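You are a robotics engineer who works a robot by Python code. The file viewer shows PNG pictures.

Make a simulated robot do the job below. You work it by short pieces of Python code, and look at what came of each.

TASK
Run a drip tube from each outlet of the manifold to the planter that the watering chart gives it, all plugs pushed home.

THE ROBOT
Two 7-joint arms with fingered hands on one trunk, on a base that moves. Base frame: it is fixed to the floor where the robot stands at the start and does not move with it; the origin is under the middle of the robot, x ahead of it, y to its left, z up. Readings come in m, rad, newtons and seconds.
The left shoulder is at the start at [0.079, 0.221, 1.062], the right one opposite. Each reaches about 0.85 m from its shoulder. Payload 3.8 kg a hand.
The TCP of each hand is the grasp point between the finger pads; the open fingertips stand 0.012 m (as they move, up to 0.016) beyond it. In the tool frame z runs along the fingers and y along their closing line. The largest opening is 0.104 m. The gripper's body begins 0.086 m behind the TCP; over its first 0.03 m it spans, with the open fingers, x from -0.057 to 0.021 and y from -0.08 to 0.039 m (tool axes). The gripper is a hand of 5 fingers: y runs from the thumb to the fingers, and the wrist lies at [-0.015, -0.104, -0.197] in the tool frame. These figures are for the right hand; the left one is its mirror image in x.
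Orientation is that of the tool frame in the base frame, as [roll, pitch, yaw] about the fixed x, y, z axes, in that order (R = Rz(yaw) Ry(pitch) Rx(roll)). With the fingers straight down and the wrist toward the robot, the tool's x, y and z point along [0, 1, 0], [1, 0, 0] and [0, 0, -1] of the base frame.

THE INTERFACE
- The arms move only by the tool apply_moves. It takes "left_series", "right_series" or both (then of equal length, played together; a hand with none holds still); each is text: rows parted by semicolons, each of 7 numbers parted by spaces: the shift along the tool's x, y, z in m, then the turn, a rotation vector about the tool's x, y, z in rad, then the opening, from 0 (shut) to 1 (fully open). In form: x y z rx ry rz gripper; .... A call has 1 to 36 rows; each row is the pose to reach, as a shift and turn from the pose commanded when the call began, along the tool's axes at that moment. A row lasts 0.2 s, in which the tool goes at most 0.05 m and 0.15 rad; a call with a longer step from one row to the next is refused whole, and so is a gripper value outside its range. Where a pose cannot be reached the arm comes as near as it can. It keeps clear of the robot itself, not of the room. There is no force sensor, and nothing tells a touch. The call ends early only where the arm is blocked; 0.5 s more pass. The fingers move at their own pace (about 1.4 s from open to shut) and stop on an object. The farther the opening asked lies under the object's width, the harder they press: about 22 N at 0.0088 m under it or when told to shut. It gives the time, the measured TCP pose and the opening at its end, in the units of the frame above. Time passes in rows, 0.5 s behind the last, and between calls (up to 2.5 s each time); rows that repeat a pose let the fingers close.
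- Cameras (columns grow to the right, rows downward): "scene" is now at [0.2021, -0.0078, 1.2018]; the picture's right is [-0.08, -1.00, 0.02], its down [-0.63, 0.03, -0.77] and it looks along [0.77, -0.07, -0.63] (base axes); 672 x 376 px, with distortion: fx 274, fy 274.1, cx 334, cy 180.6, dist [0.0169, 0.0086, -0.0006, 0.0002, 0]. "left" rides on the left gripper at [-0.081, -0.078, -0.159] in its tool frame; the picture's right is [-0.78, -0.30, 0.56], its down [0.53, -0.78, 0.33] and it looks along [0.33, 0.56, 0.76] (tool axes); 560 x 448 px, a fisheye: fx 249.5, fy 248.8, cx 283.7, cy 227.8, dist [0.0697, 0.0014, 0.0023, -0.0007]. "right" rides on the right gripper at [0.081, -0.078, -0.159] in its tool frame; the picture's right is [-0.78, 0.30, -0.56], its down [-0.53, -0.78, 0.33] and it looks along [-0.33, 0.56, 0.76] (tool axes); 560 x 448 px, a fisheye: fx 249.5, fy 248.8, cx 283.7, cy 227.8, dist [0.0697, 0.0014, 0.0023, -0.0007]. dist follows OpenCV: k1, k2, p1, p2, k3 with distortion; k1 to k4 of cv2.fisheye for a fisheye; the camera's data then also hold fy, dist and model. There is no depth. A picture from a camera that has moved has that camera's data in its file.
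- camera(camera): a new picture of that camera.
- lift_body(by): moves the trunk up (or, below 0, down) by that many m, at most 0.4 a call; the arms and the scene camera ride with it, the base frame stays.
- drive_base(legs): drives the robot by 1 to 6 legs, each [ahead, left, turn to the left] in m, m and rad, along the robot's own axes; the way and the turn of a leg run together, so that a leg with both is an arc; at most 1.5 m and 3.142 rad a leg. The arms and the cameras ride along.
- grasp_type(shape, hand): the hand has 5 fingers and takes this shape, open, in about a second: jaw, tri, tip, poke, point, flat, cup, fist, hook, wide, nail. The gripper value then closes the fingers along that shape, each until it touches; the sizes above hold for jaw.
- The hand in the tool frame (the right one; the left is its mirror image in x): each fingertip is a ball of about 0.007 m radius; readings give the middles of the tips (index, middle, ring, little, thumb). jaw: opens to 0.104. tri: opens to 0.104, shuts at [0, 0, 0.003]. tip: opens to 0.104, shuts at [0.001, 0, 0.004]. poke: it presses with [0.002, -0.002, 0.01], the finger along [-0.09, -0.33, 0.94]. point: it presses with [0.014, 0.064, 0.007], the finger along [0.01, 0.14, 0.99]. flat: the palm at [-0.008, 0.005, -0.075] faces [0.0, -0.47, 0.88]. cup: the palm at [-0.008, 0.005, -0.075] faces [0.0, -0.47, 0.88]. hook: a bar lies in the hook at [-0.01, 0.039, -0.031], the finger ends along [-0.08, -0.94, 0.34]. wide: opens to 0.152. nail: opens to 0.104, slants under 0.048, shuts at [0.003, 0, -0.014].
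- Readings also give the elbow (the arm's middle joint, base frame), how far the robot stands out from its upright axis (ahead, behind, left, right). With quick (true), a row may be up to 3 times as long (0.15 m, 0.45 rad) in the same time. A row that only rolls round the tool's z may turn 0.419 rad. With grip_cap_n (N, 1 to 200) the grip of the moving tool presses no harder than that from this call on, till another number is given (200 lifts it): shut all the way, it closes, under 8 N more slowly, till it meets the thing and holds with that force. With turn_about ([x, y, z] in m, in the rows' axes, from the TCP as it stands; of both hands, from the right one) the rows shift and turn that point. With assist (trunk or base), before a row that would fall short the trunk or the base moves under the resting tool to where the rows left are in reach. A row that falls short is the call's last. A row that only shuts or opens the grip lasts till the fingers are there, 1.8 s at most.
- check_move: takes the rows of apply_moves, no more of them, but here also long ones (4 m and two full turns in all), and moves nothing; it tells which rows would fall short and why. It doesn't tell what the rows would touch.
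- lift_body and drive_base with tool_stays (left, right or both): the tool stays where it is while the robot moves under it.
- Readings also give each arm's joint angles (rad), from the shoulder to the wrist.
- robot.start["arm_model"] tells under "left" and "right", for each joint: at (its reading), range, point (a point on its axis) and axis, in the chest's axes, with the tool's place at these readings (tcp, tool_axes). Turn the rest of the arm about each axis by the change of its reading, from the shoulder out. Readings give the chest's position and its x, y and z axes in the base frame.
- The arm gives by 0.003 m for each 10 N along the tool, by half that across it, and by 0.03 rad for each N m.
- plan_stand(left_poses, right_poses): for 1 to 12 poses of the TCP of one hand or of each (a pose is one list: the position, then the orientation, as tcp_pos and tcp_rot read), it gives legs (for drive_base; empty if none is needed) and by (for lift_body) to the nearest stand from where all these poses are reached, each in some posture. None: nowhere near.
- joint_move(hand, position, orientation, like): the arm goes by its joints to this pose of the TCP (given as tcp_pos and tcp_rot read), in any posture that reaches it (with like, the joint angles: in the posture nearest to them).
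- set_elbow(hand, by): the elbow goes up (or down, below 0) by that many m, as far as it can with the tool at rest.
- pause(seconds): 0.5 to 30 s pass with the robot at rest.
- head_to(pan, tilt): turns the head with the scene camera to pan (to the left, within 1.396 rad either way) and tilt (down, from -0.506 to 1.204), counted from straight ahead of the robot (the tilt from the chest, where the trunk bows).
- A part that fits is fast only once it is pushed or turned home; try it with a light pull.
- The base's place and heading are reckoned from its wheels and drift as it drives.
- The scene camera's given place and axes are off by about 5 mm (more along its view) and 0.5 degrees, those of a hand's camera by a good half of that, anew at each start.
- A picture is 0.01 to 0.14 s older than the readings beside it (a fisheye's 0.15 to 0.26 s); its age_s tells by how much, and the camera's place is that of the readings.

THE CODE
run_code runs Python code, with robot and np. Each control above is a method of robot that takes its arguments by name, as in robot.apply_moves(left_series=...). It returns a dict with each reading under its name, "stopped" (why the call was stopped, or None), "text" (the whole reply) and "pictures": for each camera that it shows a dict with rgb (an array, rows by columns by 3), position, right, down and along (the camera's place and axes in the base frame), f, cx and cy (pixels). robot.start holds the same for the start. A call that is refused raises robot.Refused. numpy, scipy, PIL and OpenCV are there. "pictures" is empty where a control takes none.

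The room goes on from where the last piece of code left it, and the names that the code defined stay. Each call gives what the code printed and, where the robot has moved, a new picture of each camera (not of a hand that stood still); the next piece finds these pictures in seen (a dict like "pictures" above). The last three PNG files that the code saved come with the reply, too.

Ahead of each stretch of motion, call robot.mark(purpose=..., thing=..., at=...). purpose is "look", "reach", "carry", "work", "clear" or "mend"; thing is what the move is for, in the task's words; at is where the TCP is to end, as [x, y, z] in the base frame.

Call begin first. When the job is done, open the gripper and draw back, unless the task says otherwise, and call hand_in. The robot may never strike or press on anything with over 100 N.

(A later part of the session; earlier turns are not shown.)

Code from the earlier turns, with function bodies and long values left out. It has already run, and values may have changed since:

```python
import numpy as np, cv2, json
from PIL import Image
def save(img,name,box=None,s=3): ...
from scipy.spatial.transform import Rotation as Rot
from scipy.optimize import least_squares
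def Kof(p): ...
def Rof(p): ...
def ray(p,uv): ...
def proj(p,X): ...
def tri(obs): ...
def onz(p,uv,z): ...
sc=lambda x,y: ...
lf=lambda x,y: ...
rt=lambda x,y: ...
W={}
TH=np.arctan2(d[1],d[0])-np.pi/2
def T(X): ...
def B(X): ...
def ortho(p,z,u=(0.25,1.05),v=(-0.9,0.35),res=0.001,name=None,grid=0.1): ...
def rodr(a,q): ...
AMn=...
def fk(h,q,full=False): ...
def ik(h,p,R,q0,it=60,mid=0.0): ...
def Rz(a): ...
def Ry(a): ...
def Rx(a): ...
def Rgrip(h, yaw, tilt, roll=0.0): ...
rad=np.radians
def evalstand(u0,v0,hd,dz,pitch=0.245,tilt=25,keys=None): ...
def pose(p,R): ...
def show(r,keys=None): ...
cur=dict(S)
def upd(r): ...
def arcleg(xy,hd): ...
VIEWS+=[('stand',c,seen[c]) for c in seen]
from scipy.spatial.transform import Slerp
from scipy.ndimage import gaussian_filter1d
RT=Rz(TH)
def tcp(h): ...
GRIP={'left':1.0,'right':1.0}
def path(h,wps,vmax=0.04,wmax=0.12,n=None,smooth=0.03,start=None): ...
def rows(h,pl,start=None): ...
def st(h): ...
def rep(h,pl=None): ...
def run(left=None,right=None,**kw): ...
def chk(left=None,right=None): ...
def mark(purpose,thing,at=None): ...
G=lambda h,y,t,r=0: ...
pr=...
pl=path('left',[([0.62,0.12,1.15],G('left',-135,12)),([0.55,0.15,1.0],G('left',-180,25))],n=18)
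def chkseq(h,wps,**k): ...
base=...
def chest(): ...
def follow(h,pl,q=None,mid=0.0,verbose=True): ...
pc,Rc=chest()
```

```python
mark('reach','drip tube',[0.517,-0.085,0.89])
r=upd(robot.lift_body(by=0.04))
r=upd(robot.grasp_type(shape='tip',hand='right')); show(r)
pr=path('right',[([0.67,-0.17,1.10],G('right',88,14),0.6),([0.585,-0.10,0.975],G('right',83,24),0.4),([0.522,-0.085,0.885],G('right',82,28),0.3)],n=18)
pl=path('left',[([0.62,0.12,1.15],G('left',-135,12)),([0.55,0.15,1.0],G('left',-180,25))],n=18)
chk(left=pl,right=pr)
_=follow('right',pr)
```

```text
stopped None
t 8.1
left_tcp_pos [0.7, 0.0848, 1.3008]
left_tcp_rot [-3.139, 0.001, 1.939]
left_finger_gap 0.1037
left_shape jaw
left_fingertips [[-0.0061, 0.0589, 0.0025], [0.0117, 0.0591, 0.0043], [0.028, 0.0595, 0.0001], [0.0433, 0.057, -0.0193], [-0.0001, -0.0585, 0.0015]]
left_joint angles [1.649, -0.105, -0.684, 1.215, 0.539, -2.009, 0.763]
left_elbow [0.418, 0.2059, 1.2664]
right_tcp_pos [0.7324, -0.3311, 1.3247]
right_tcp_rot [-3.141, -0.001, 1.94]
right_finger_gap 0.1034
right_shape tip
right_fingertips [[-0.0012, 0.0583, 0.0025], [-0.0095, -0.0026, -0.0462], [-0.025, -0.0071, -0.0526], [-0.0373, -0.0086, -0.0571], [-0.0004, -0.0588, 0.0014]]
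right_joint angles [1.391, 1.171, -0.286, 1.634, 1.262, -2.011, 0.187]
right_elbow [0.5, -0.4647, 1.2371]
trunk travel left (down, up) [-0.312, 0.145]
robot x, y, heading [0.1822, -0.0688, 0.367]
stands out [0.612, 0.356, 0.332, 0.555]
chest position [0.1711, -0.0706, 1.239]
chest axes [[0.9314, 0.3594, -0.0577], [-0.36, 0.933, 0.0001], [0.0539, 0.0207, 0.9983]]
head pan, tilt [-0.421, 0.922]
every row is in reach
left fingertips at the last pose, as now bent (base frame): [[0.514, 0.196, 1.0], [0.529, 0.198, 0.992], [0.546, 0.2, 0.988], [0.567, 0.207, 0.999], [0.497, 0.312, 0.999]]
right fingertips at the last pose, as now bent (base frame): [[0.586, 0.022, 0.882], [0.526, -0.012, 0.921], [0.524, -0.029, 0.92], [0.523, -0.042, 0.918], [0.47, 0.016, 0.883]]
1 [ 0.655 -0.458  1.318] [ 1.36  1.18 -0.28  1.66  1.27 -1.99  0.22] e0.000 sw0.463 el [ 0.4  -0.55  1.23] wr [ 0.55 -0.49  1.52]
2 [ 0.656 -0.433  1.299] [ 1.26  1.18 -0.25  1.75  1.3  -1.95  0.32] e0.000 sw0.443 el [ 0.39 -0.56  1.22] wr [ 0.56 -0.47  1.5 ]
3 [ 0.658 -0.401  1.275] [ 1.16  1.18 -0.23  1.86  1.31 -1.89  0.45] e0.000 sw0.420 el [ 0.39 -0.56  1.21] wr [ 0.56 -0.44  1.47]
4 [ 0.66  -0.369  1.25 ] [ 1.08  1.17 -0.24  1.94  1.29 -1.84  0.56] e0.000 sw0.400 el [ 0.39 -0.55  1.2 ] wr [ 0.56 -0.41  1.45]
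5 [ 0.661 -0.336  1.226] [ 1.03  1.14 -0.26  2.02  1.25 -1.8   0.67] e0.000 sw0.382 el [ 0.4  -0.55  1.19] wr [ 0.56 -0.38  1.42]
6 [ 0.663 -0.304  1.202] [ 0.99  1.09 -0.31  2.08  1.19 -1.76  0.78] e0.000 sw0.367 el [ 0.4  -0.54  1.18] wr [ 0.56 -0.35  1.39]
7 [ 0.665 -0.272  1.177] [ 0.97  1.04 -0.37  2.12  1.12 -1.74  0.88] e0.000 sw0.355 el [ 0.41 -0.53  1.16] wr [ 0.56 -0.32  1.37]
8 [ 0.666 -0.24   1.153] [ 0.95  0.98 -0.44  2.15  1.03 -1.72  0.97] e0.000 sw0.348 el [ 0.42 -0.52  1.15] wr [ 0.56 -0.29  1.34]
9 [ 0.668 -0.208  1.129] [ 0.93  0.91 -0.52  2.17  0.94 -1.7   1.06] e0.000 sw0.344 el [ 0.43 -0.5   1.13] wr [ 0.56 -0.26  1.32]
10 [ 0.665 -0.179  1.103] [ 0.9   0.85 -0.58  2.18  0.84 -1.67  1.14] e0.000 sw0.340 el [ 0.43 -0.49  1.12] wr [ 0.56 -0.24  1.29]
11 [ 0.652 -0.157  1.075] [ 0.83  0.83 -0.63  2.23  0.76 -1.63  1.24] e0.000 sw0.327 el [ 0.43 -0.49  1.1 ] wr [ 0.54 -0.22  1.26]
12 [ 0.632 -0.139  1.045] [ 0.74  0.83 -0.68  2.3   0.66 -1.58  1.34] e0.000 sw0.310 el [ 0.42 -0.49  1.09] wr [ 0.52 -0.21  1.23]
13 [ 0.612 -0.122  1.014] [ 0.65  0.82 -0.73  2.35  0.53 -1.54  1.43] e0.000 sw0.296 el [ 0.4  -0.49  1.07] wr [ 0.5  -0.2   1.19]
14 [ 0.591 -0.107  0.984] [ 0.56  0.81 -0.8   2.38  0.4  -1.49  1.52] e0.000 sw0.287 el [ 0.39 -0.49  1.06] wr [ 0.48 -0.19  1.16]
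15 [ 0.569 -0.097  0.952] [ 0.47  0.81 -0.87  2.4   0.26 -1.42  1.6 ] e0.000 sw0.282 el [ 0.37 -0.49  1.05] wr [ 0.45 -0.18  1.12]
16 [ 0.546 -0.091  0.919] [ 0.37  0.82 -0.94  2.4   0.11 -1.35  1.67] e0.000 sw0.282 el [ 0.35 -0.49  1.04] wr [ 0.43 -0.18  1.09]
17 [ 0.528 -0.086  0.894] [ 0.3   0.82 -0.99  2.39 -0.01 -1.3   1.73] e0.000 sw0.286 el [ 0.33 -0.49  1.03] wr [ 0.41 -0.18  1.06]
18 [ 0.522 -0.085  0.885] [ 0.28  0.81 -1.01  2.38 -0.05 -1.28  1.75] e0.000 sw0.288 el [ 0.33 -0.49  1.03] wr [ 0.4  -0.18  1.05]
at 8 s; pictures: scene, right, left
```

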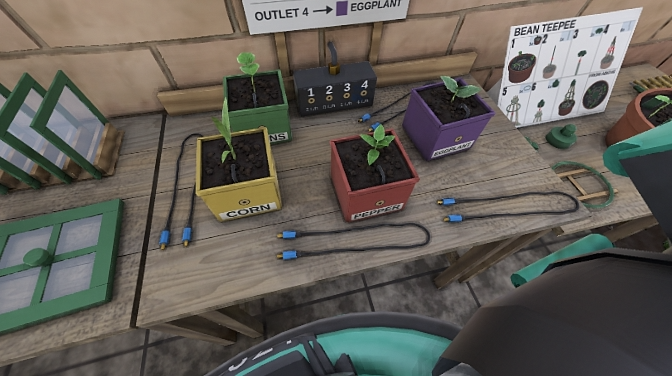

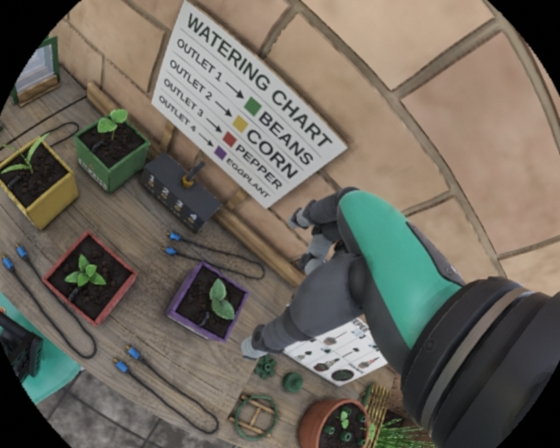

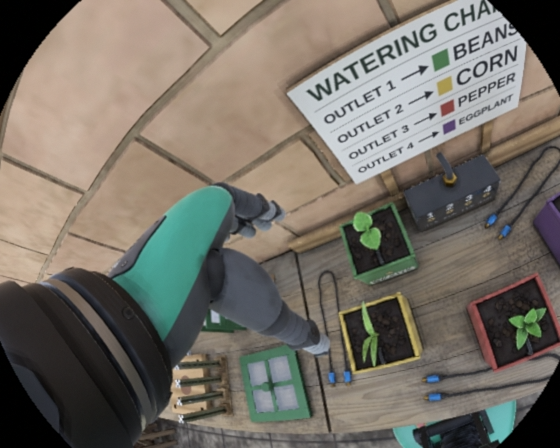

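```python
VIEWS+=[('stand2',c,seen[c]) for c in seen]
mark('reach','drip tube',[0.522,-0.085,0.885])
r=run(left=pl,right=pr); show(r,['tips','elbow','chest','robot'])
```

```text
left t=12.4 p=[0.5519 0.1519 1.0009] gap=0.1037 q=[1.045, 0.709, -0.86, 1.386, 1.862, -1.855, -0.929] err=[1.8662 1.8963 0.9   ] rerr=[ 0.0014  0.0027 -0.0006]
right t=12.4 p=[ 0.5203 -0.0871  0.8853] gap=0.0329 q=[0.403, 0.862, -1.134, 2.381, -0.037, -1.286, 1.841] err=[-1.7203 -2.1115  0.3   ] rerr=[-0.0071 -0.0022 -0.0037]
left_fingertips [[-0.0061, 0.0589, 0.0025], [0.0117, 0.0591, 0.0043], [0.028, 0.0595, 0.0001], [0.0433, 0.057, -0.0193], [-0.0001, -0.0585, 0.0015]]
left_elbow [0.2608, 0.3838, 1.1248]
right_fingertips [[-0.0002, 0.0243, 0.0036], [-0.0081, -0.0043, -0.0474], [-0.0254, -0.0068, -0.055], [-0.0354, -0.0081, -0.0616], [-0.0009, -0.0221, 0.0025]]
right_elbow [0.4403, -0.4274, 1.0487]
robot x, y, heading [0.1822, -0.0689, 0.367]
chest position [0.1705, -0.071, 1.2415]
chest axes [[0.9315, 0.3594, -0.0569], [-0.36, 0.933, 0.0001], [0.0531, 0.0204, 0.9984]]
at 12 s; pictures: scene, right, left
```

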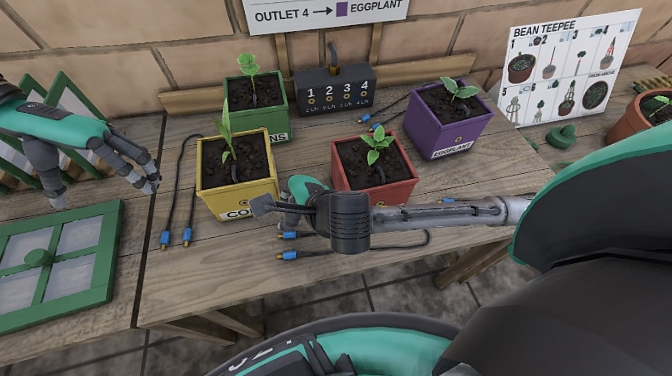

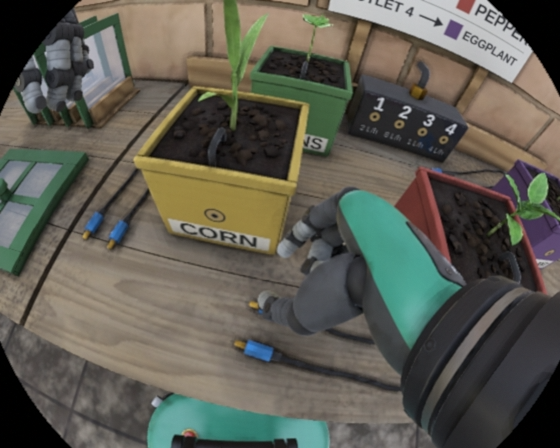

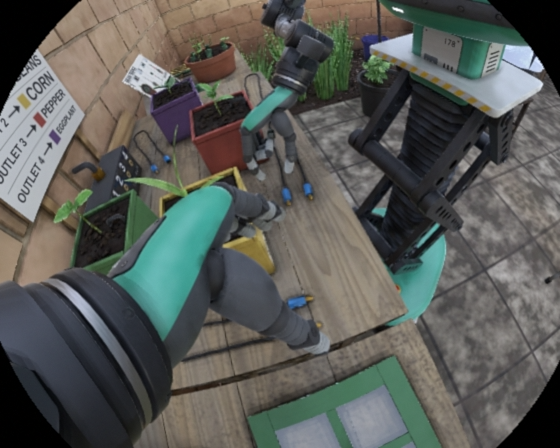

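```python
def keep(tag,pics=None):
    pics=seen if pics is None else pics
    d={}
    for c,p in pics.items():
        p=dict(p);p['tag']=tag;p['cam']=c
        if c!='scene': p['tcp']=tcp(c)
        d[c]=p
    VW[tag]=d;return d
VW={}
for t,c,p in VIEWS: VW.setdefault(t,{})[c]=dict(p,tag=t,cam=c)
keep('h1')
def zoom(p,box,s=6,name='a.png',marks=None,grid=10,ret=False):
    x0,y0,x1,y1=map(int,box);im=np.array(Image.fromarray(p['rgb']).crop((x0,y0,x1,y1)).resize(((x1-x0)*s,(y1-y0)*s),Image.BICUBIC))
    f=lambda uv:(int(round((uv[0]-x0+.5)*s-.5)),int(round((uv[1]-y0+.5)*s-.5)))
    if grid:
        for x in range(int(np.ceil(x0/grid))*grid,x1,grid):
            c=f((x,0))[0];cv2.line(im,(c,0),(c,8),(255,255,0),1);cv2.putText(im,str(x),(c-12,20),0,0.38,(255,255,0))
        for y in range(int(np.ceil(y0/grid))*grid,y1,grid):
            c=f((0,y))[1];cv2.line(im,(0,c),(8,c),(255,255,0),1);cv2.putText(im,str(y),(10,c+4),0,0.38,(255,255,0))
    for m in marks or []:
        m=np.array(m)
        if m.ndim==1: cv2.drawMarker(im,f(m),(255,0,0),cv2.MARKER_CROSS,9,1)
        else: cv2.polylines(im,[np.array([f(u) for u in m],np.int32)],False,(255,0,255),1)
    if ret: return im
    Image.fromarray(im).save(name)
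def tips(h):
    p,R=tcp(h);return p+np.array(cur[h+'_fingertips'])@R.T
v=VW['h1']
zoom(v['right'],(190,170,380,380),6,'a.png',marks=list(proj(v['right'],B(tips('right')))))
zoom(v['left'],(220,0,350,210),6,'b.png',marks=list(proj(v['left'],B(tips('right')))))
zoom(v['scene'],(240,160,390,270),8,'c.png',marks=list(proj(v['scene'],B(tips('right')))))
```

```text
at 12 s; pictures: a.png, b.png, c.png
```

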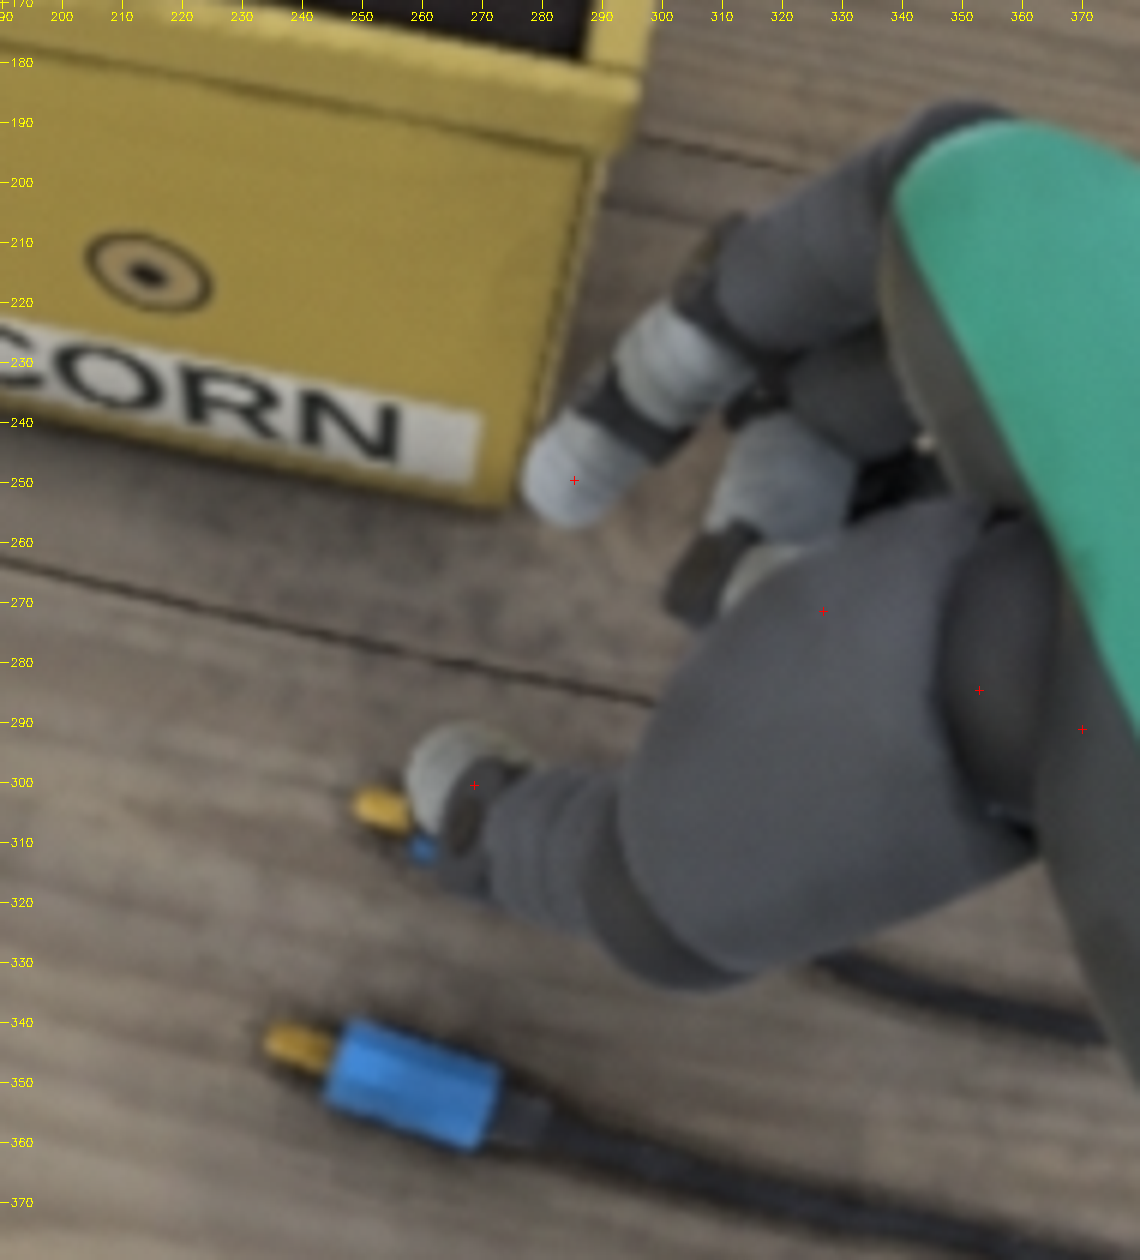

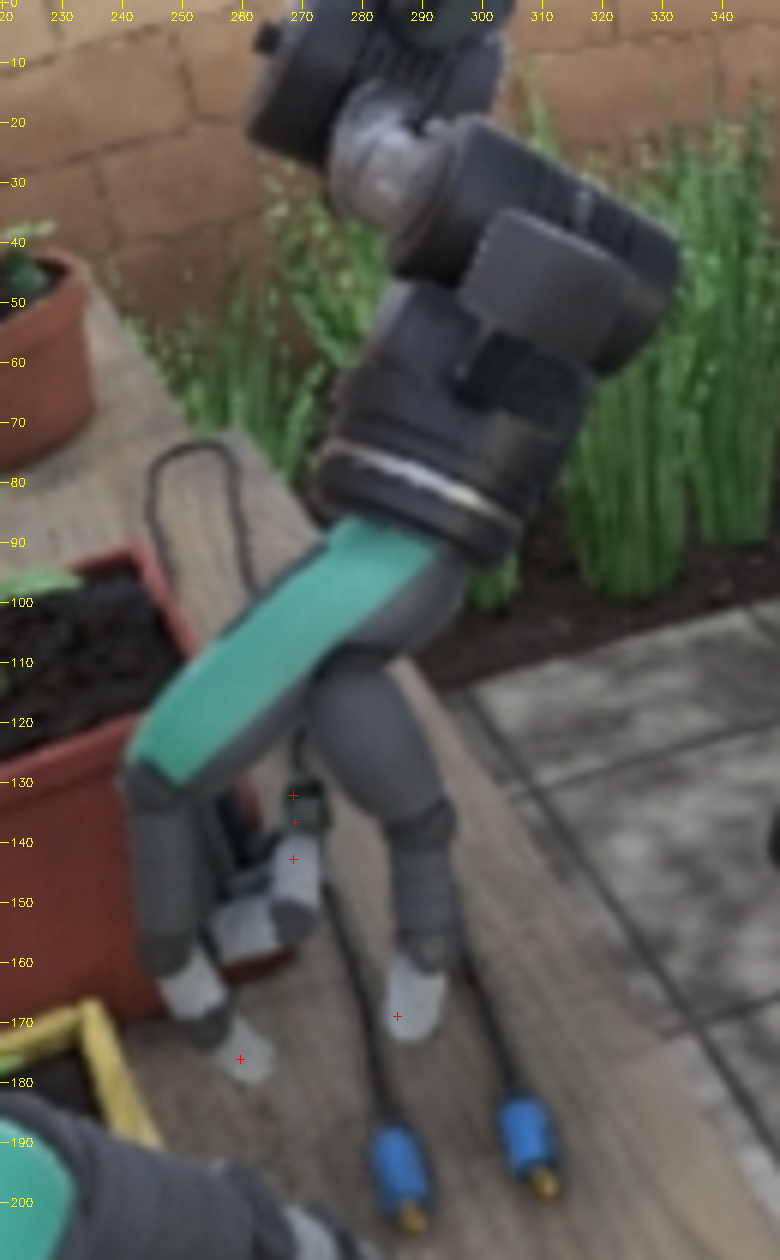

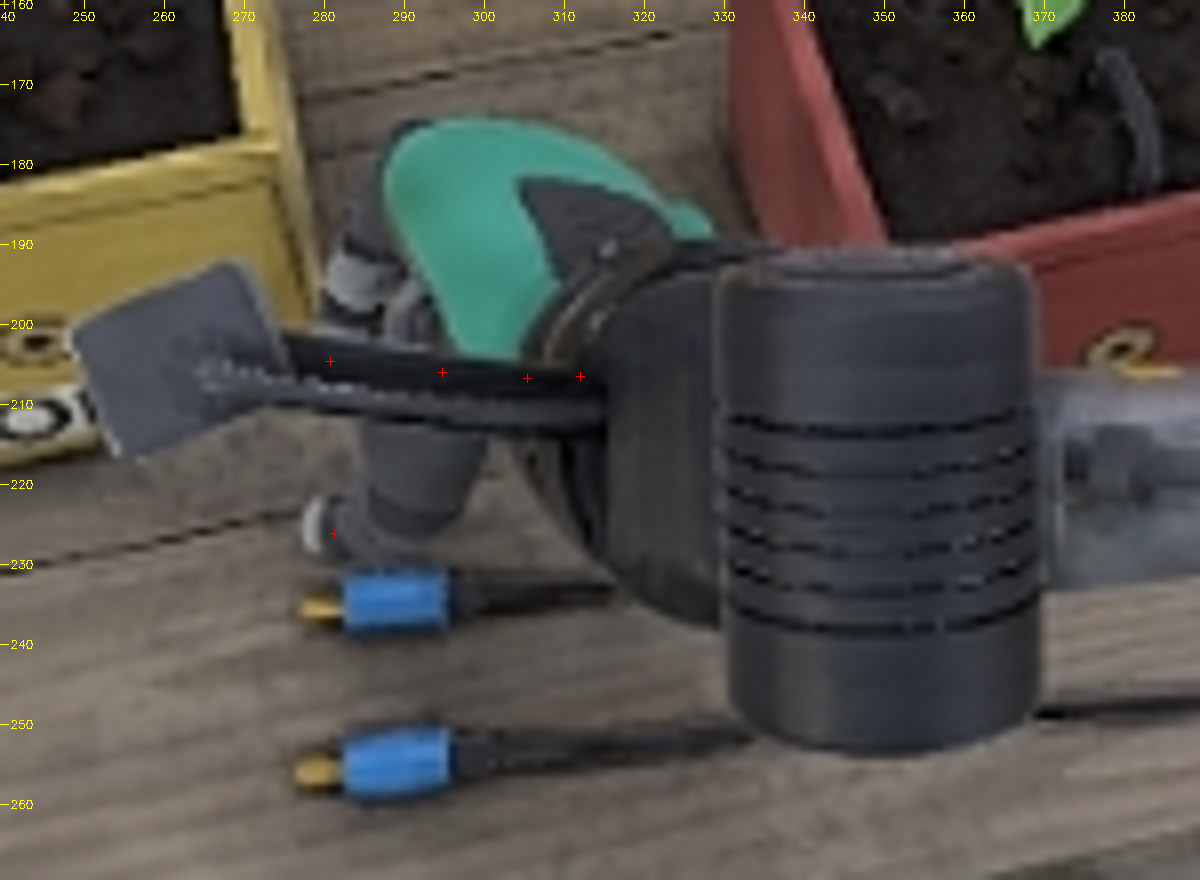

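```python
def rays(p,uv):
    uv=np.array(uv,float).reshape(-1,1,2)
    if p['model']=='fisheye': n=cv2.fisheye.undistortPoints(uv,Kof(p),np.array(p['dist'],float))[:,0]
    else: n=cv2.undistortPoints(uv,Kof(p),np.array(p['dist'],float))[:,0]
    d=np.c_[n,np.ones(len(n))]@Rof(p).T;return d/np.linalg.norm(d,axis=1)[:,None]
def ringfit(p,X,yaw=0.,rr=(0.0033,0.0085,0.0105),fitr=False,search=0.008,rmax=0.0135,mask=None):
    # X in table frame; returns pixel of the centre
    n=B(Rz(yaw)[:,0]);a=B(Rz(yaw)[:,1]);b=np.array([0,0,1.]);Xb=B(X);o=np.array(p['position'])
    R=rmax+search
    c=proj(p,[Xb+R*(i*a+j*b) for i in(-1,1) for j in(-1,1)])
    x0,y0=np.floor(c.min(0)).astype(int)-2;x1,y1=np.ceil(c.max(0)).astype(int)+3
    H,Wd=p['rgb'].shape[:2]
    if x0<0 or y0<0 or x1>Wd or y1>H: return None
    ss=4;xs=x0+(np.arange((x1-x0)*ss)+.5)/ss-.5;ys=y0+(np.arange((y1-y0)*ss)+.5)/ss-.5
    XX,YY=np.meshgrid(xs,ys);d=rays(p,np.c_[XX.ravel(),YY.ravel()]);Q=o+d*(((Xb-o)@n)/(d@n))[:,None]-Xb
    A=(Q@a).reshape(XX.shape);Bc=(Q@b).reshape(XX.shape);img=p['rgb'][y0:y1,x0:x1].astype(float)
    dn=lambda m:m.reshape(y1-y0,ss,x1-x0,ss).mean((1,3))
    def res(x,sel=None,ret=False):
        r=np.hypot(A-x[0]*1e-3,Bc-x[1]*1e-3);q=np.array(x[3:6])*1e-3 if fitr else rr
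        if sel is None: sel=dn(r)<rmax
        if mask is not None: sel=sel&mask[y0:y1,x0:x1]
        M=[dn(cv2.GaussianBlur(np.clip((k-r)/6e-4+.5,0,1),(0,0),max(abs(x[2]),0.1)*ss))[sel] for k in q]
        M=np.c_[np.array(M).T,np.ones(sel.sum())];y=img[sel];co=np.linalg.lstsq(M,y,rcond=None)[0]
        if ret: return 1-((y-M@co)**2).sum()/((y-y.mean(0))**2).sum(),sel,co
        return (y-M@co).ravel()
    best=None;x3=list(np.array(rr)*1e3) if fitr else []
    for i in np.arange(-search*1e3,search*1e3+.1,2):
        for j in np.arange(-search*1e3,search*1e3+.1,2):
            s_,sel,co=res([i,j,0.7]+x3,ret=True)
            if co[1,0]>10 and co[0,0]<0 and(best is None or s_>best[0]): best=(s_,[i,j,0.7]+x3)
    if best is None: return None
    x=best[1]
    for k in range(2):
        sel=res(x,ret=True)[1];x=least_squares(lambda z:res(z,sel),x,diff_step=None,x_scale=1,jac='3-point').x
    return proj(p,Xb+x[0]*1e-3*a+x[1]*1e-3*b),res(x,ret=True)[0],x
def blueness(img):
    f=img.astype(float);return (f[...,2]-f[...,0])
def blob(p,uv,r=9):
    bl=blueness(p['rgb']);m=(bl>45).astype(np.uint8);n,lab,stt,cen=cv2.connectedComponentsWithStats(m)
    d=np.linalg.norm(cen[1:]-uv,axis=1);i=d.argmin()+1
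    if d.min()>r: return None
    mm=cv2.dilate((lab==i).astype(np.uint8),np.ones((5,5),np.uint8))>0
    pk=np.percentile(bl[lab==i],60);w=np.clip((bl-0.15*pk)/(0.65*pk),0,1)*mm
    yy,xx=np.mgrid[:bl.shape[0],:bl.shape[1]];return np.array([(w*xx).sum(),(w*yy).sum()])/w.sum(),w.sum()
LM={k:T(W[k]) for k in['o1','o2','o3','o4','corn','pepper','egg','A1','A2','B1','B2','C1','C2','D1','D2']};LM['beans']=np.array([0.783,-0.075,0.863])
YAW={k:0. for k in LM};YAW['egg']=rad(5);YAW['pepper']=rad(1)
print(ringfit(VW['h1']['right'],LM['corn'],fitr=True))
print(ringfit(VW['h1']['right'],LM['o1'],fitr=True))
print(ringfit(VW['stand']['scene'],LM['corn'],fitr=True))
```

```text
(array([214.2526, 215.2888]), np.float64(0.9588045397618435), array([ 7.2988, -7.4376,  0.7088,  3.4251,  9.311 , 11.2641]))
(array([374.2721, 116.3605]), np.float64(0.9890716963408099), array([ 6.9353, -4.4445,  0.7363,  3.1218,  9.8637,  9.9933]))
(array([236.7136, 187.4191]), np.float64(0.9254182825549693), array([ 5.5487, -3.6143,  0.241 ,  3.8065,  9.0468, 11.2686]))
at 12 s; pictures: none, as the robot has not moved
```

```python
RR=(0.0033,0.0094,0.0112)
for k in LM:
    if k[0]=='o': LM[k]=LM[k]+[0.005,0.005,-0.003]
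    elif k in('corn','pepper','egg'): LM[k]=LM[k]+[0.003,0.004,-0.004]
OBS=[]
def collect(tag,names,thr=0.85,search=0.008,cams=None,verbose=True):
    for c,p in VW[tag].items():
        if cams and c not in cams: continue
        s=''
        for k in names:
            X=LM[k];cc=(B(X)-p['position'])@Rof(p)
            if cc[2]<0.25*np.linalg.norm(cc): continue
            uv=proj(corr(p),B(X))
            if not(5<uv[0]<p['rgb'].shape[1]-5 and 5<uv[1]<p['rgb'].shape[0]-5): continue
            if k[0] in 'ABCD':
                b=blob(p,uv,5)
                if b is None: continue
                OBS.append([tag,c,k,b[0],1.0]);s+=' %s(%.1f,%.1f)'%(k,*(b[0]-uv))
            else:
                d=T(p['position'])-X
                if -d[0]/np.linalg.norm(d)<0.15: continue
                f=ringfit(corr(p),X,YAW[k],RR,search=search)
                if f is None or f[1]<thr: continue
                OBS.append([tag,c,k,f[0],0.7]);s+=' %s(%.1f,%.1f|%.2f)'%(k,*(f[0]-uv),f[1])
        if verbose: print(tag,c,s)
CAL={c:np.zeros(6) for c in('scene','left','right')};DRIFT={}
def corr(p,cal=None,drift=None,extra=None):
    cal=CAL if cal is None else cal;drift=DRIFT if drift is None else drift
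    x=cal[p['cam']];R=Rof(p);pos=np.array(p['position'])+R@x[:3];R=R@Rot.from_rotvec(x[3:]).as_matrix()
    if extra is not None: pos=pos+extra[:3];R=Rot.from_rotvec(extra[3:]).as_matrix()@R
    g=drift.get(GROUP.get(p['tag']))
    if g is not None: pos=Rz(g[2])@pos+[g[0],g[1],0];R=Rz(g[2])@R
    return dict(p,position=pos,right=R[:,0],down=R[:,1],along=R[:,2])
GROUP={'start':'s0','lift':'s0'}
import time;t0=time.time()
for t in['start','lift','stand','stand2','h1']: collect(t,list(LM))
print(time.time()-t0)
```

```text
start scene  o1(2.1,-0.5|0.97) o2(2.4,-0.3|0.98) o3(2.4,-0.3|0.97) o4(2.8,-0.3|0.97) corn(0.4,-1.4|0.92) pepper(3.2,-0.5|0.94) A1(-1.2,-1.8) A2(-1.0,-0.7) B1(-0.6,-0.5) B2(-0.3,-0.8) C1(1.9,0.8) C2(1.9,0.5)
start right  o1(0.4,0.7|0.94) o2(0.5,0.8|0.97) o3(0.6,0.8|0.96) o4(0.6,1.0|0.98) corn(-1.6,0.7|0.92) pepper(0.1,1.6|0.96) egg(1.2,0.8|0.96) B1(-1.6,0.3) B2(-1.4,0.3) C1(-0.4,0.1) C2(-0.5,0.1) D1(-0.5,0.4) D2(-0.5,0.1) beans(-2.3,0.2|0.98)
start left  o1(2.0,-2.2|0.98) o2(2.0,-2.3|0.89) o3(2.0,-2.2|0.90) o4(2.1,-2.1|0.96) egg(1.6,-2.5|0.93) A1(0.7,-0.6) A2(1.3,0.1) B1(0.8,-1.7) B2(0.5,-1.6) C1(-0.3,-1.7) C2(-0.1,-1.7) D1(-0.2,-0.7) D2(-0.1,-1.1) beans(0.7,-0.2|0.94)
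lift scene  o1(1.9,-0.4|0.95) o2(2.1,-0.3|0.97) o3(2.2,-0.3|0.95) o4(2.4,-0.1|0.97) corn(0.6,-1.0|0.89) pepper(2.5,0.1|0.94) A1(-0.5,-1.6) A2(-0.6,-0.4) B1(0.1,-0.4) B2(0.1,-0.5) C1(1.6,0.9) C2(1.6,0.9) D1(-0.2,0.7)
lift right  o1(0.4,0.5|0.85) o3(0.5,0.7|0.94) o4(0.4,0.7|0.97) corn(-1.1,0.4|0.94) pepper(0.1,0.8|0.93) egg(0.8,0.5|0.88) B1(-1.3,-0.4) B2(-1.1,-0.4) C1(-0.8,-0.4) C2(-0.9,-0.6) D1(-0.5,-0.4) D2(-0.6,-0.3) beans(-1.9,0.1|0.93)
lift left  o2(1.0,-1.9|0.87) o3(1.0,-1.7|0.97) o4(1.3,-1.5|0.96) egg(0.4,-2.1|0.87) A1(0.0,-0.7) A2(0.9,1.2) B1(-0.4,-1.4) B2(-0.5,-1.4) C1(-1.1,-1.3) C2(-1.1,-1.2) D1(-1.0,-0.7) D2(-1.0,-0.6)
stand scene  o1(1.7,0.2|0.97) o2(2.0,0.1|0.97) o3(2.2,0.2|0.98) o4(2.5,0.2|0.98) corn(-0.8,1.4|0.90) pepper(2.7,1.6|0.86) A1(-2.7,1.3) A2(-1.9,2.3) B1(-0.9,1.6) B2(-1.1,1.6) C1(1.6,1.5) C2(1.7,1.7) D1(-0.2,0.8) D2(-0.8,0.6)
stand right  o3(-1.0,0.7|0.89) o4(-1.1,1.1|0.95) B1(-2.9,0.7) C1(-1.6,-0.2) C2(-1.9,-0.0) D1(-1.6,-1.3) D2(-1.7,-0.9)
stand left  o3(1.9,-0.6|0.88) o4(2.1,-0.4|0.89) A1(0.5,2.4) A2(0.5,2.7) B1(0.5,1.0) B2(0.8,1.2) D1(-1.3,-1.0) D2(-0.9,-0.5) beans(-0.3,1.8|0.86)
stand2 scene  o1(1.7,0.1|0.97) o2(2.0,0.0|0.97) o3(2.1,0.1|0.97) o4(2.5,0.1|0.96) corn(-0.5,1.3|0.89) pepper(2.4,1.7|0.87) A1(-2.3,1.3) A2(-1.9,2.3) B1(-1.0,1.2) B2(-0.9,1.5) C1(1.4,1.8) C2(1.6,1.5) D1(0.4,0.2) D2(-0.2,0.1)
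stand2 right  o4(-0.8,1.1|0.96) B1(-3.0,-0.0) B2(-3.0,0.3) C1(-1.9,-0.4) C2(-2.2,-0.1) D1(-1.9,-1.1) D2(-1.7,-1.0)
stand2 left  A1(-0.0,1.5) A2(0.3,1.9) B1(-0.1,0.0) B2(0.2,0.1) D1(-2.2,-1.7) D2(-1.7,-1.7)
h1 scene  o1(1.7,0.1|0.97) o2(1.9,0.1|0.97) o3(2.0,0.2|0.98) o4(2.4,0.2|0.97) A1(-2.1,1.5) A2(-1.8,2.2) B1(-1.0,1.2) B2(-1.0,1.6) C1(1.2,0.4) D1(0.1,0.5) D2(0.0,-0.1)
h1 right  o1(-1.0,1.7|0.99) o2(-0.8,1.7|0.97) o3(-0.8,1.6|0.98) o4(-0.5,1.8|0.99) corn(-3.7,3.7|0.94) B2(-3.5,2.8) D1(-2.8,-1.1)
h1 left  B1(3.1,-1.6) B2(2.7,-2.4) C2(4.4,0.9) D1(0.9,2.3) D2(1.3,1.2)
431.27170848846436
at 12 s; pictures: none, as the robot has not moved
```

```python
cv2.setNumThreads(1)
drop={('h1','scene','C1'),('stand','scene','D2'),('stand2','scene','D2'),('h1','scene','D2'),('start','left','A2'),('lift','left','A2'),('lift','left','A1'),('start','left','A1'),('h1','right','D1'),('h1','left','C2'),('stand2','right','B2')}
OBS=[o for o in OBS if tuple(o[:3]) not in drop]
TOBS=[]  # (tag,cam,hand,point in table frame,uv,sigma)
v=VW['h1'];tp=tips('right')
TOBS+=[('h1','right',tp[0],np.array([284.6,249.3]),1.0),('h1','left',tp[0],np.array([261.0,175.8]),1.2),('h1','left',tp[4],np.array([288.6,168.5]),1.2)]
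def BA(verbose=True,sp=0.0007,sr=0.0015):
    names=sorted({o[2] for o in OBS});views=sorted({(o[0],o[1]) for o in OBS});groups=sorted({GROUP[t] for t,c in views if GROUP.get(t)})
    cams=['scene','left','right'];ni={k:i for i,k in enumerate(names)}
    byv={v:[o for o in OBS if (o[0],o[1])==v] for v in views}
    def unpack(x):
        cal={c:x[6*i:6*i+6] for i,c in enumerate(cams)};j=18
        dr={g:x[j+3*i:j+3*i+3] for i,g in enumerate(groups)};j+=3*len(groups)
        X=x[j:j+3*len(names)].reshape(-1,3);j+=3*len(names)
        return cal,dr,X,x[j:].reshape(-1,6)
    def f(x,ret=False):
        cal,dr,X,ex=unpack(x);r=[];Xb=X@RT.T;out={}
        for i,vv in enumerate(views):
            p=corr(VW[vv[0]][vv[1]],cal,dr,ex[i]);os=byv[vv]
            e=np.atleast_2d(proj(p,Xb[[ni[o[2]] for o in os]]))-np.array([o[3] for o in os]);out[vv]=e
            r.append((e/(0.3*np.array([o[4] for o in os]))[:,None]).ravel());r.append(ex[i]/np.array([sp]*3+[sr]*3))
            for t,c,Xp,uv,sg in TOBS:
                if (t,c)==vv:
                    p2=corr(VW[t][c],cal,{}, None if (c!='scene' and np.linalg.norm(Xp-VW[t][c]['tcp'][0])<0.07) else ex[i]);r.append((proj(p2,RT@Xp)-uv)/sg)
        for c in cams:
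            k=1 if c=='scene' else 0.6;r.append(cal[c]/(k*np.array([.004,.004,.007,.007,.007,.007])))
        for g in groups: r.append(dr[g]/0.02)
        pz=[X[ni[k],2] for k in names if k[0] in 'ABCD' and len(k)==2];r.append((np.array(pz)-np.mean(pz))/0.0005)
        pz=[X[ni[k],2] for k in ('o1','o2','o3','o4')];r.append((np.array(pz)-np.mean(pz))/0.0002)
        pz=[X[ni[k],2] for k in ('corn','pepper','egg','beans')];r.append((np.array(pz)-np.mean(pz))/0.001)
        return out if ret else np.concatenate(r)
    x0=np.r_[np.concatenate([CAL[c] for c in cams]),np.concatenate([DRIFT.get(g,np.zeros(3)) for g in groups]+[[]]),np.concatenate([LM[k] for k in names]),np.concatenate([EX.get(vv,np.zeros(6)) for vv in views])]
    s=least_squares(f,x0,loss='soft_l1',f_scale=2.0,max_nfev=12,x_scale=0.003)
    cal,dr,X,ex=unpack(s.x);CAL.update(cal);DRIFT.update(dr);LM.update({k:X[i] for k,i in ni.items()});EX.update({vv:ex[i] for i,vv in enumerate(views)})
    print('cost',s.cost,len(s.fun))
    for c in cams: print(c,cal[c])
    print(dr)
    if verbose:
        for k in names: print(k,LM[k])
        for vv,e in f(s.x,True).items(): print(vv,'rms %.2f'%np.sqrt((e**2).mean()),EX[vv]*1000)
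EX={}
t0=time.time();BA();print(time.time()-t0)
```

```text
cost 58.487670063259515 427
scene [ 0.0003  0.0002  0.0057  0.0016 -0.0032 -0.0031]
left [-0.002   0.0018 -0.0006  0.001  -0.0002  0.0012]
right [ 0.0012 -0.0016  0.0003 -0.0018  0.0024  0.0022]
{'s0': array([-0.0035,  0.0003,  0.0022])}
A1 [0.5679 0.1577 0.8089]
A2 [0.5642 0.1141 0.8097]
B1 [ 0.5131 -0.0919  0.8096]
B2 [ 0.4702 -0.086   0.8096]
C1 [ 0.5112 -0.4593  0.8101]
C2 [ 0.468  -0.4536  0.8098]
D1 [ 0.8166 -0.3556  0.8111]
D2 [ 0.7769 -0.373   0.8104]
beans [ 0.7802 -0.0705  0.8628]
corn [ 0.5806 -0.0161  0.8619]
egg [ 0.6415 -0.5297  0.8636]
o1 [ 0.8653 -0.2105  0.8566]
o2 [ 0.8653 -0.2602  0.8566]
o3 [ 0.8653 -0.3099  0.8566]
o4 [ 0.865  -0.3595  0.8567]
pepper [ 0.516  -0.2857  0.8621]
('h1', 'left') rms 0.18 [ 1.2641  0.5336 -0.2739  0.4462 -1.5485  0.5359]
('h1', 'right') rms 0.06 [ 0.4344  0.3375  1.3395  0.2186 -1.0913 -0.8789]
('h1', 'scene') rms 0.13 [ 0.3926  0.0043 -0.0602  0.3418 -0.3594  0.3893]
('lift', 'left') rms 0.11 [-0.5863 -0.691   0.7241 -1.3138  0.3663  0.115 ]
('lift', 'right') rms 0.10 [-0.1606 -0.1196  0.1799  0.0989  0.296  -0.0279]
('lift', 'scene') rms 0.16 [-0.4253  0.1063 -0.7329 -0.6874  0.6678  0.9375]
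('stand', 'left') rms 0.13 [ 0.9355  0.4243 -0.6498  0.4966 -1.1987 -0.6245]
('stand', 'right') rms 0.16 [ 0.2325 -0.6454  0.1399 -0.845  -0.2652 -0.9963]
('stand', 'scene') rms 0.09 [ 0.5029  0.0613  0.0152  0.4848 -0.7371  0.1252]
('stand2', 'left') rms 0.13 [-0.2333 -0.2928 -0.4229 -0.5664  0.4394 -1.5436]
('stand2', 'right') rms 0.17 [ 0.2681 -0.7716  0.1073 -1.3702 -0.5946  0.3056]
('stand2', 'scene') rms 0.17 [ 0.6558  0.0012 -0.2225  0.2848 -0.1116  0.5622]
('start', 'left') rms 0.09 [0.085  0.3437 0.3054 0.3429 0.0697 0.6401]
('start', 'right') rms 0.12 [ 0.772   0.7126 -0.4513  1.1513  0.4944 -1.2376]
('start', 'scene') rms 0.15 [-0.2966 -0.3181 -0.2535 -0.3122 -0.3807  0.367 ]
11.587578058242798
at 12 s; pictures: none, as the robot has not moved
```

```python
PL=dict(L=0.026,w=0.016,lp=0.012,rp=0.0031)
def CV(tag,c): return corr(VW[tag][c],extra=EX.get((tag,c)))
def plugpts(c,Rp,d=None):
    d=d or PL;a=np.arange(8)*np.pi/4+np.pi/8;r=d['w']/2/np.cos(np.pi/8)
    body=np.array([[s*d['L']/2,r*np.cos(t),r*np.sin(t)] for s in(-1,1) for t in a]);a=np.arange(12)*np.pi/6
    pin=np.array([[x,k*d['rp']*np.cos(t),k*d['rp']*np.sin(t)] for x,k in((d['L']/2,1),(d['L']/2+d['lp']-0.002,1),(d['L']/2+d['lp'],0.6)) for t in a])
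    return c+body@Rp.T,c+pin@Rp.T
def hull(uv):
    h=cv2.convexHull(uv.astype(np.float32))[:,0].astype(float);return np.r_[h,h[:1]]
def plugmarks(p,c,Rp,d=None):
    b,pn=plugpts(c,Rp,d);return [hull(proj(p,b@RT.T)),hull(proj(p,pn@RT.T))]
def softpoly(h,XX,YY,w):
    e=h[1:]-h[:-1];nn=np.c_[e[:,1],-e[:,0]];nn/=np.maximum(np.linalg.norm(nn,axis=1),1e-9)[:,None]
    if ((h[:-1].mean(0)-h[0])@nn[0])>0: nn=-nn
    dd=np.max((XX[...,None]-h[:-1,0])*nn[:,0]+(YY[...,None]-h[:-1,1])*nn[:,1],axis=-1);return np.clip(0.5-dd/w,0,1)
def plugfit(ps,c0,yaw,pitch=0.,free=(1,1,1,1,0),dims=False,masks=None,roll=0.,prior=None):
    c0=np.array(c0,float);wins=[];ss=3
    for i,p in enumerate(ps):
        hs=plugmarks(p,c0,Rz(yaw)@Ry(pitch)@Rx(roll));u=np.concatenate(hs);x0,y0=np.floor(u.min(0)).astype(int)-4;x1,y1=np.ceil(u.max(0)).astype(int)+5
        XX,YY=np.meshgrid(x0+(np.arange((x1-x0)*ss)+.5)/ss-.5,y0+(np.arange((y1-y0)*ss)+.5)/ss-.5)
        f=p['rgb'][y0:y1,x0:x1].astype(float);y=(f[...,2]-f[...,0]);m=np.ones(y.shape,bool) if masks is None or masks[i] is None else masks[i][y0:y1,x0:x1]
        wins.append((p,XX,YY,y,m))
    fr=np.array(list(free)+[dims]*4,bool);base=np.r_[0,0,0,0,0,[PL[k]*1e3 for k in('L','w','lp','rp')]].astype(float)
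    def un(z):
        x=base.copy();x[fr]=z;return c0+x[:3]*1e-3,yaw+x[3]/30,pitch+x[4]/30,dict(zip(('L','w','lp','rp'),x[5:]*1e-3))
    def res(z):
        c,yw,pt,d=un(z);Rp=Rz(yw)@Ry(pt)@Rx(roll);r=[]
        for p,XX,YY,y,m in wins:
            hb,hp=plugmarks(p,c,Rp,d);mb=softpoly(hb,XX,YY,1/ss);mp=softpoly(hp,XX,YY,1/ss)
            if (T(p['position'])-c-Rp[:,0]*d['L']/2)@Rp[:,0]>0: mb=mb*(1-mp)
            else: mp=mp*(1-mb)
            sg=(0.45 if p['cam']=='scene' else 0.75)*ss
            dn=lambda a:cv2.GaussianBlur(a,(0,0),sg).reshape(y.shape[0],ss,y.shape[1],ss).mean((1,3))[m]
            M=np.c_[dn(mb),dn(mp),np.ones(m.sum())];co=np.linalg.lstsq(M,y[m],rcond=None)[0];r.append((y[m]-M@co)/10)
        if prior is not None: r.append(prior(c,Rp))
        return np.concatenate(r)
    s=least_squares(res,base[fr]+1e-3,jac='3-point',diff_step=None,max_nfev=25)
    return un(s.x)+(np.sqrt(2*s.cost/len(s.fun)),)
t0=time.time()
f2=plugfit([CV('h1',c) for c in('right','left','scene')],LM['B2'],rad(82),dims=True);print(f2,np.degrees(f2[1]),time.time()-t0)
PL.update(f2[3])
f1=plugfit([CV('h1',c) for c in('left','scene')]+[CV('stand','left'),CV('stand','scene')],LM['B1'],rad(82));print(f1,np.degrees(f1[1]))
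ims=[]
for c,box in(('right',(225,290,290,370)),('left',(270,160,335,240)),('scene',(255,205,320,285))):
    p=CV('h1',c);ims.append(zoom(p,box,8,marks=plugmarks(p,f2[0],Rz(f2[1]))+plugmarks(p,f1[0],Rz(f1[1])),ret=True))
Image.fromarray(np.hstack(ims)).save('a.png')
```

```text
(array([ 0.4703, -0.0857,  0.8087]), np.float64(1.4330179802701686), np.float64(0.0), {'L': np.float64(0.026307494258476862), 'w': np.float64(0.013633935285981526), 'lp': np.float64(0.012323368023093676), 'rp': np.float64(0.0032080100668860543)}, np.float64(0.9664291119891191)) 82.10588223584213 9.381838321685791
(array([ 0.5131, -0.0919,  0.8096]), np.float64(1.43120942833285), np.float64(0.0), {'L': np.float64(0.026307494258476862), 'w': np.float64(0.013633935285981526), 'lp': np.float64(0.012323368023093677), 'rp': np.float64(0.0032080100668860543)}, np.float64(1.044089946702267)) 82.00225984280357
at 12 s; pictures: a.png
```

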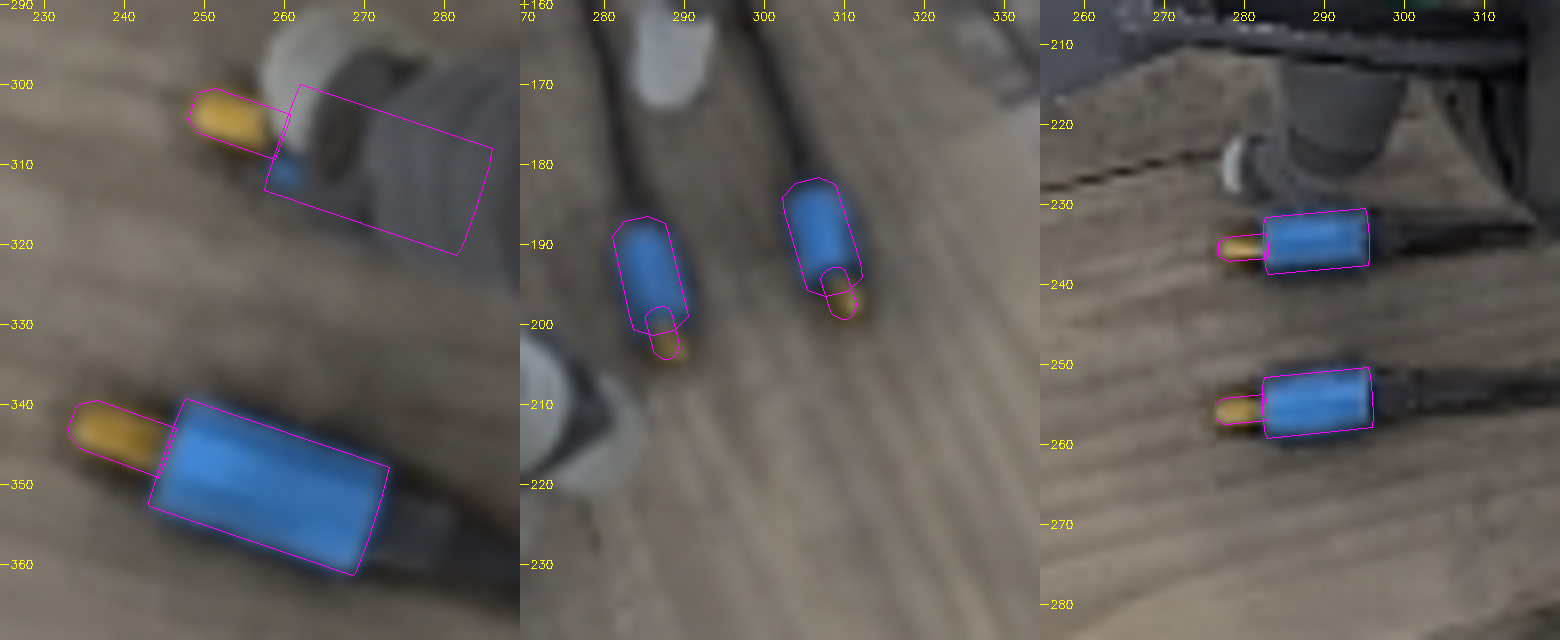

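```python
import inspect
_ls=least_squares
def least_squares(f,x0,**k):
    if 'x_scale' in k: return _ls(f,x0,**k)
    x0=np.array(x0,float);s=_ls(lambda z:f(z-1+x0),np.ones(len(x0)),**k);s.x=s.x-1+x0;return s
PL.update(L=0.026,w=0.014,lp=0.012,rp=0.0031)
f1=plugfit([CV('h1',c) for c in('left','scene')]+[CV('stand','left'),CV('stand','scene')],LM['B1'],rad(82));print(f1[0],np.degrees(f1[1]))
PIN={'right':np.array([-0.0005,0.001,0.0033]),'left':np.array([0.0005,0.001,0.0033])}
def at(h,X,R,off=None): return np.array(X)-R@(PIN[h] if off is None else off)
Rg=G('right',82,30)
tgt=np.array([0.5131,-0.0919,0.8096])-0.001*Rz(rad(82))[:,0]+[0,0,0.001]
pl=path('right',[(at('right',tgt+[0,0,0.012],Rg),Rg,0.27)],vmax=0.025)
mark('reach','drip tube',pl[-1][0]);r=run(right=pl);show(r,['right_fingertips'])
print(tips('right')[[0,4]])
keep('g1',{**r['pictures'],**robot.camera(camera='left')['pictures']});print(VW['g1'].keys())
```

```text
[ 0.5133 -0.0918  0.8094] 81.97001291146682
right t=13.9 p=[ 0.5133 -0.0882  0.8252] gap=0.0284 q=[0.316, 0.867, -1.192, 2.241, -0.195, -1.087, 1.95] err=[ 1.5387  5.7684 -0.5079] rerr=[0.0058 0.0023 0.0067]
right_fingertips [[0.0, 0.0204, 0.0033], [-0.0094, -0.0037, -0.0467], [-0.0254, -0.0068, -0.055], [-0.036, -0.0085, -0.0626], [-0.0009, -0.0221, 0.0025]]
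[[ 0.5338 -0.0892  0.8223]
 [ 0.4915 -0.0848  0.8227]]
dict_keys(['left'])
at 14 s; pictures: scene, right
```

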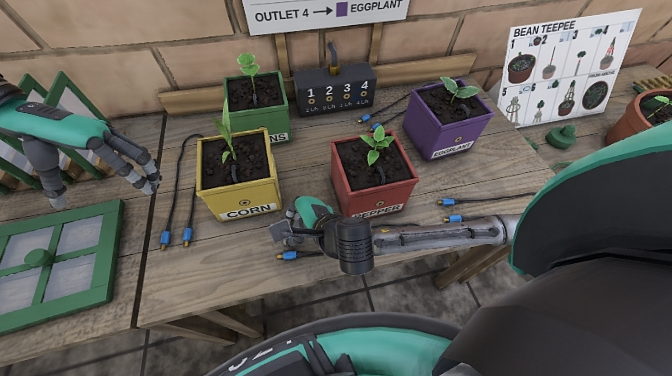

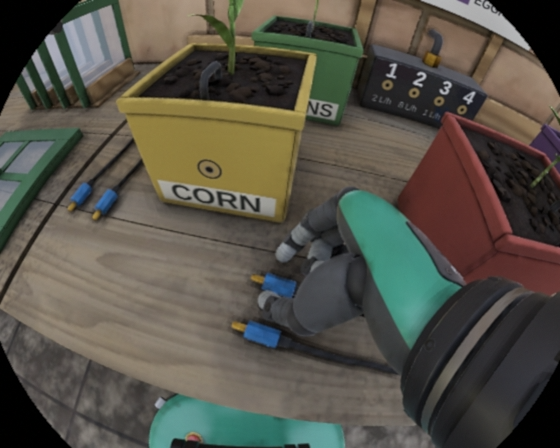

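```python
def snap(tag,cams=('right','left','scene')):
    pics={}
    for c in cams:
        r=robot.camera(camera=c);upd(r);pics[c]=r['pictures'][c]
    return keep(tag,pics)
v=snap('g1');rep('right',pl);show(cur,['chest','robot','elbow'])
print(tips('right'))
ims=[]
for c,box in(('right',(225,225,335,355)),('left',(240,100,350,230))):
    p=CV('g1',c);ims.append(zoom(p,box,7,marks=plugmarks(p,f2[0],Rz(f2[1]))+plugmarks(p,f1[0],Rz(f1[1]))+list(proj(p,B(tips('right')))),ret=True))
Image.fromarray(np.hstack(ims)).save('a.png')
zoom(v['scene'],(250,160,420,290),7,'b.png')
```

```text
right t=13.9 p=[ 0.5133 -0.0882  0.8252] gap=0.0284 q=[0.316, 0.867, -1.192, 2.241, -0.195, -1.087, 1.95] err=[ 1.5387  5.7684 -0.5079] rerr=[0.0058 0.0023 0.0067]
left_elbow [0.2608, 0.3838, 1.1248]
right_elbow [0.4224, -0.4339, 1.0374]
robot x, y, heading [0.1822, -0.0689, 0.367]
chest position [0.1705, -0.0709, 1.2416]
chest axes [[0.9315, 0.3594, -0.0568], [-0.36, 0.933, -0.0001], [0.053, 0.0205, 0.9984]]
[[ 0.5338 -0.0892  0.8223]
 [ 0.5056 -0.1191  0.8608]
 [ 0.5001 -0.1365  0.8599]
 [ 0.4967 -0.1492  0.8611]
 [ 0.4915 -0.0848  0.8227]]
at 14 s; pictures: a.png, b.png
```

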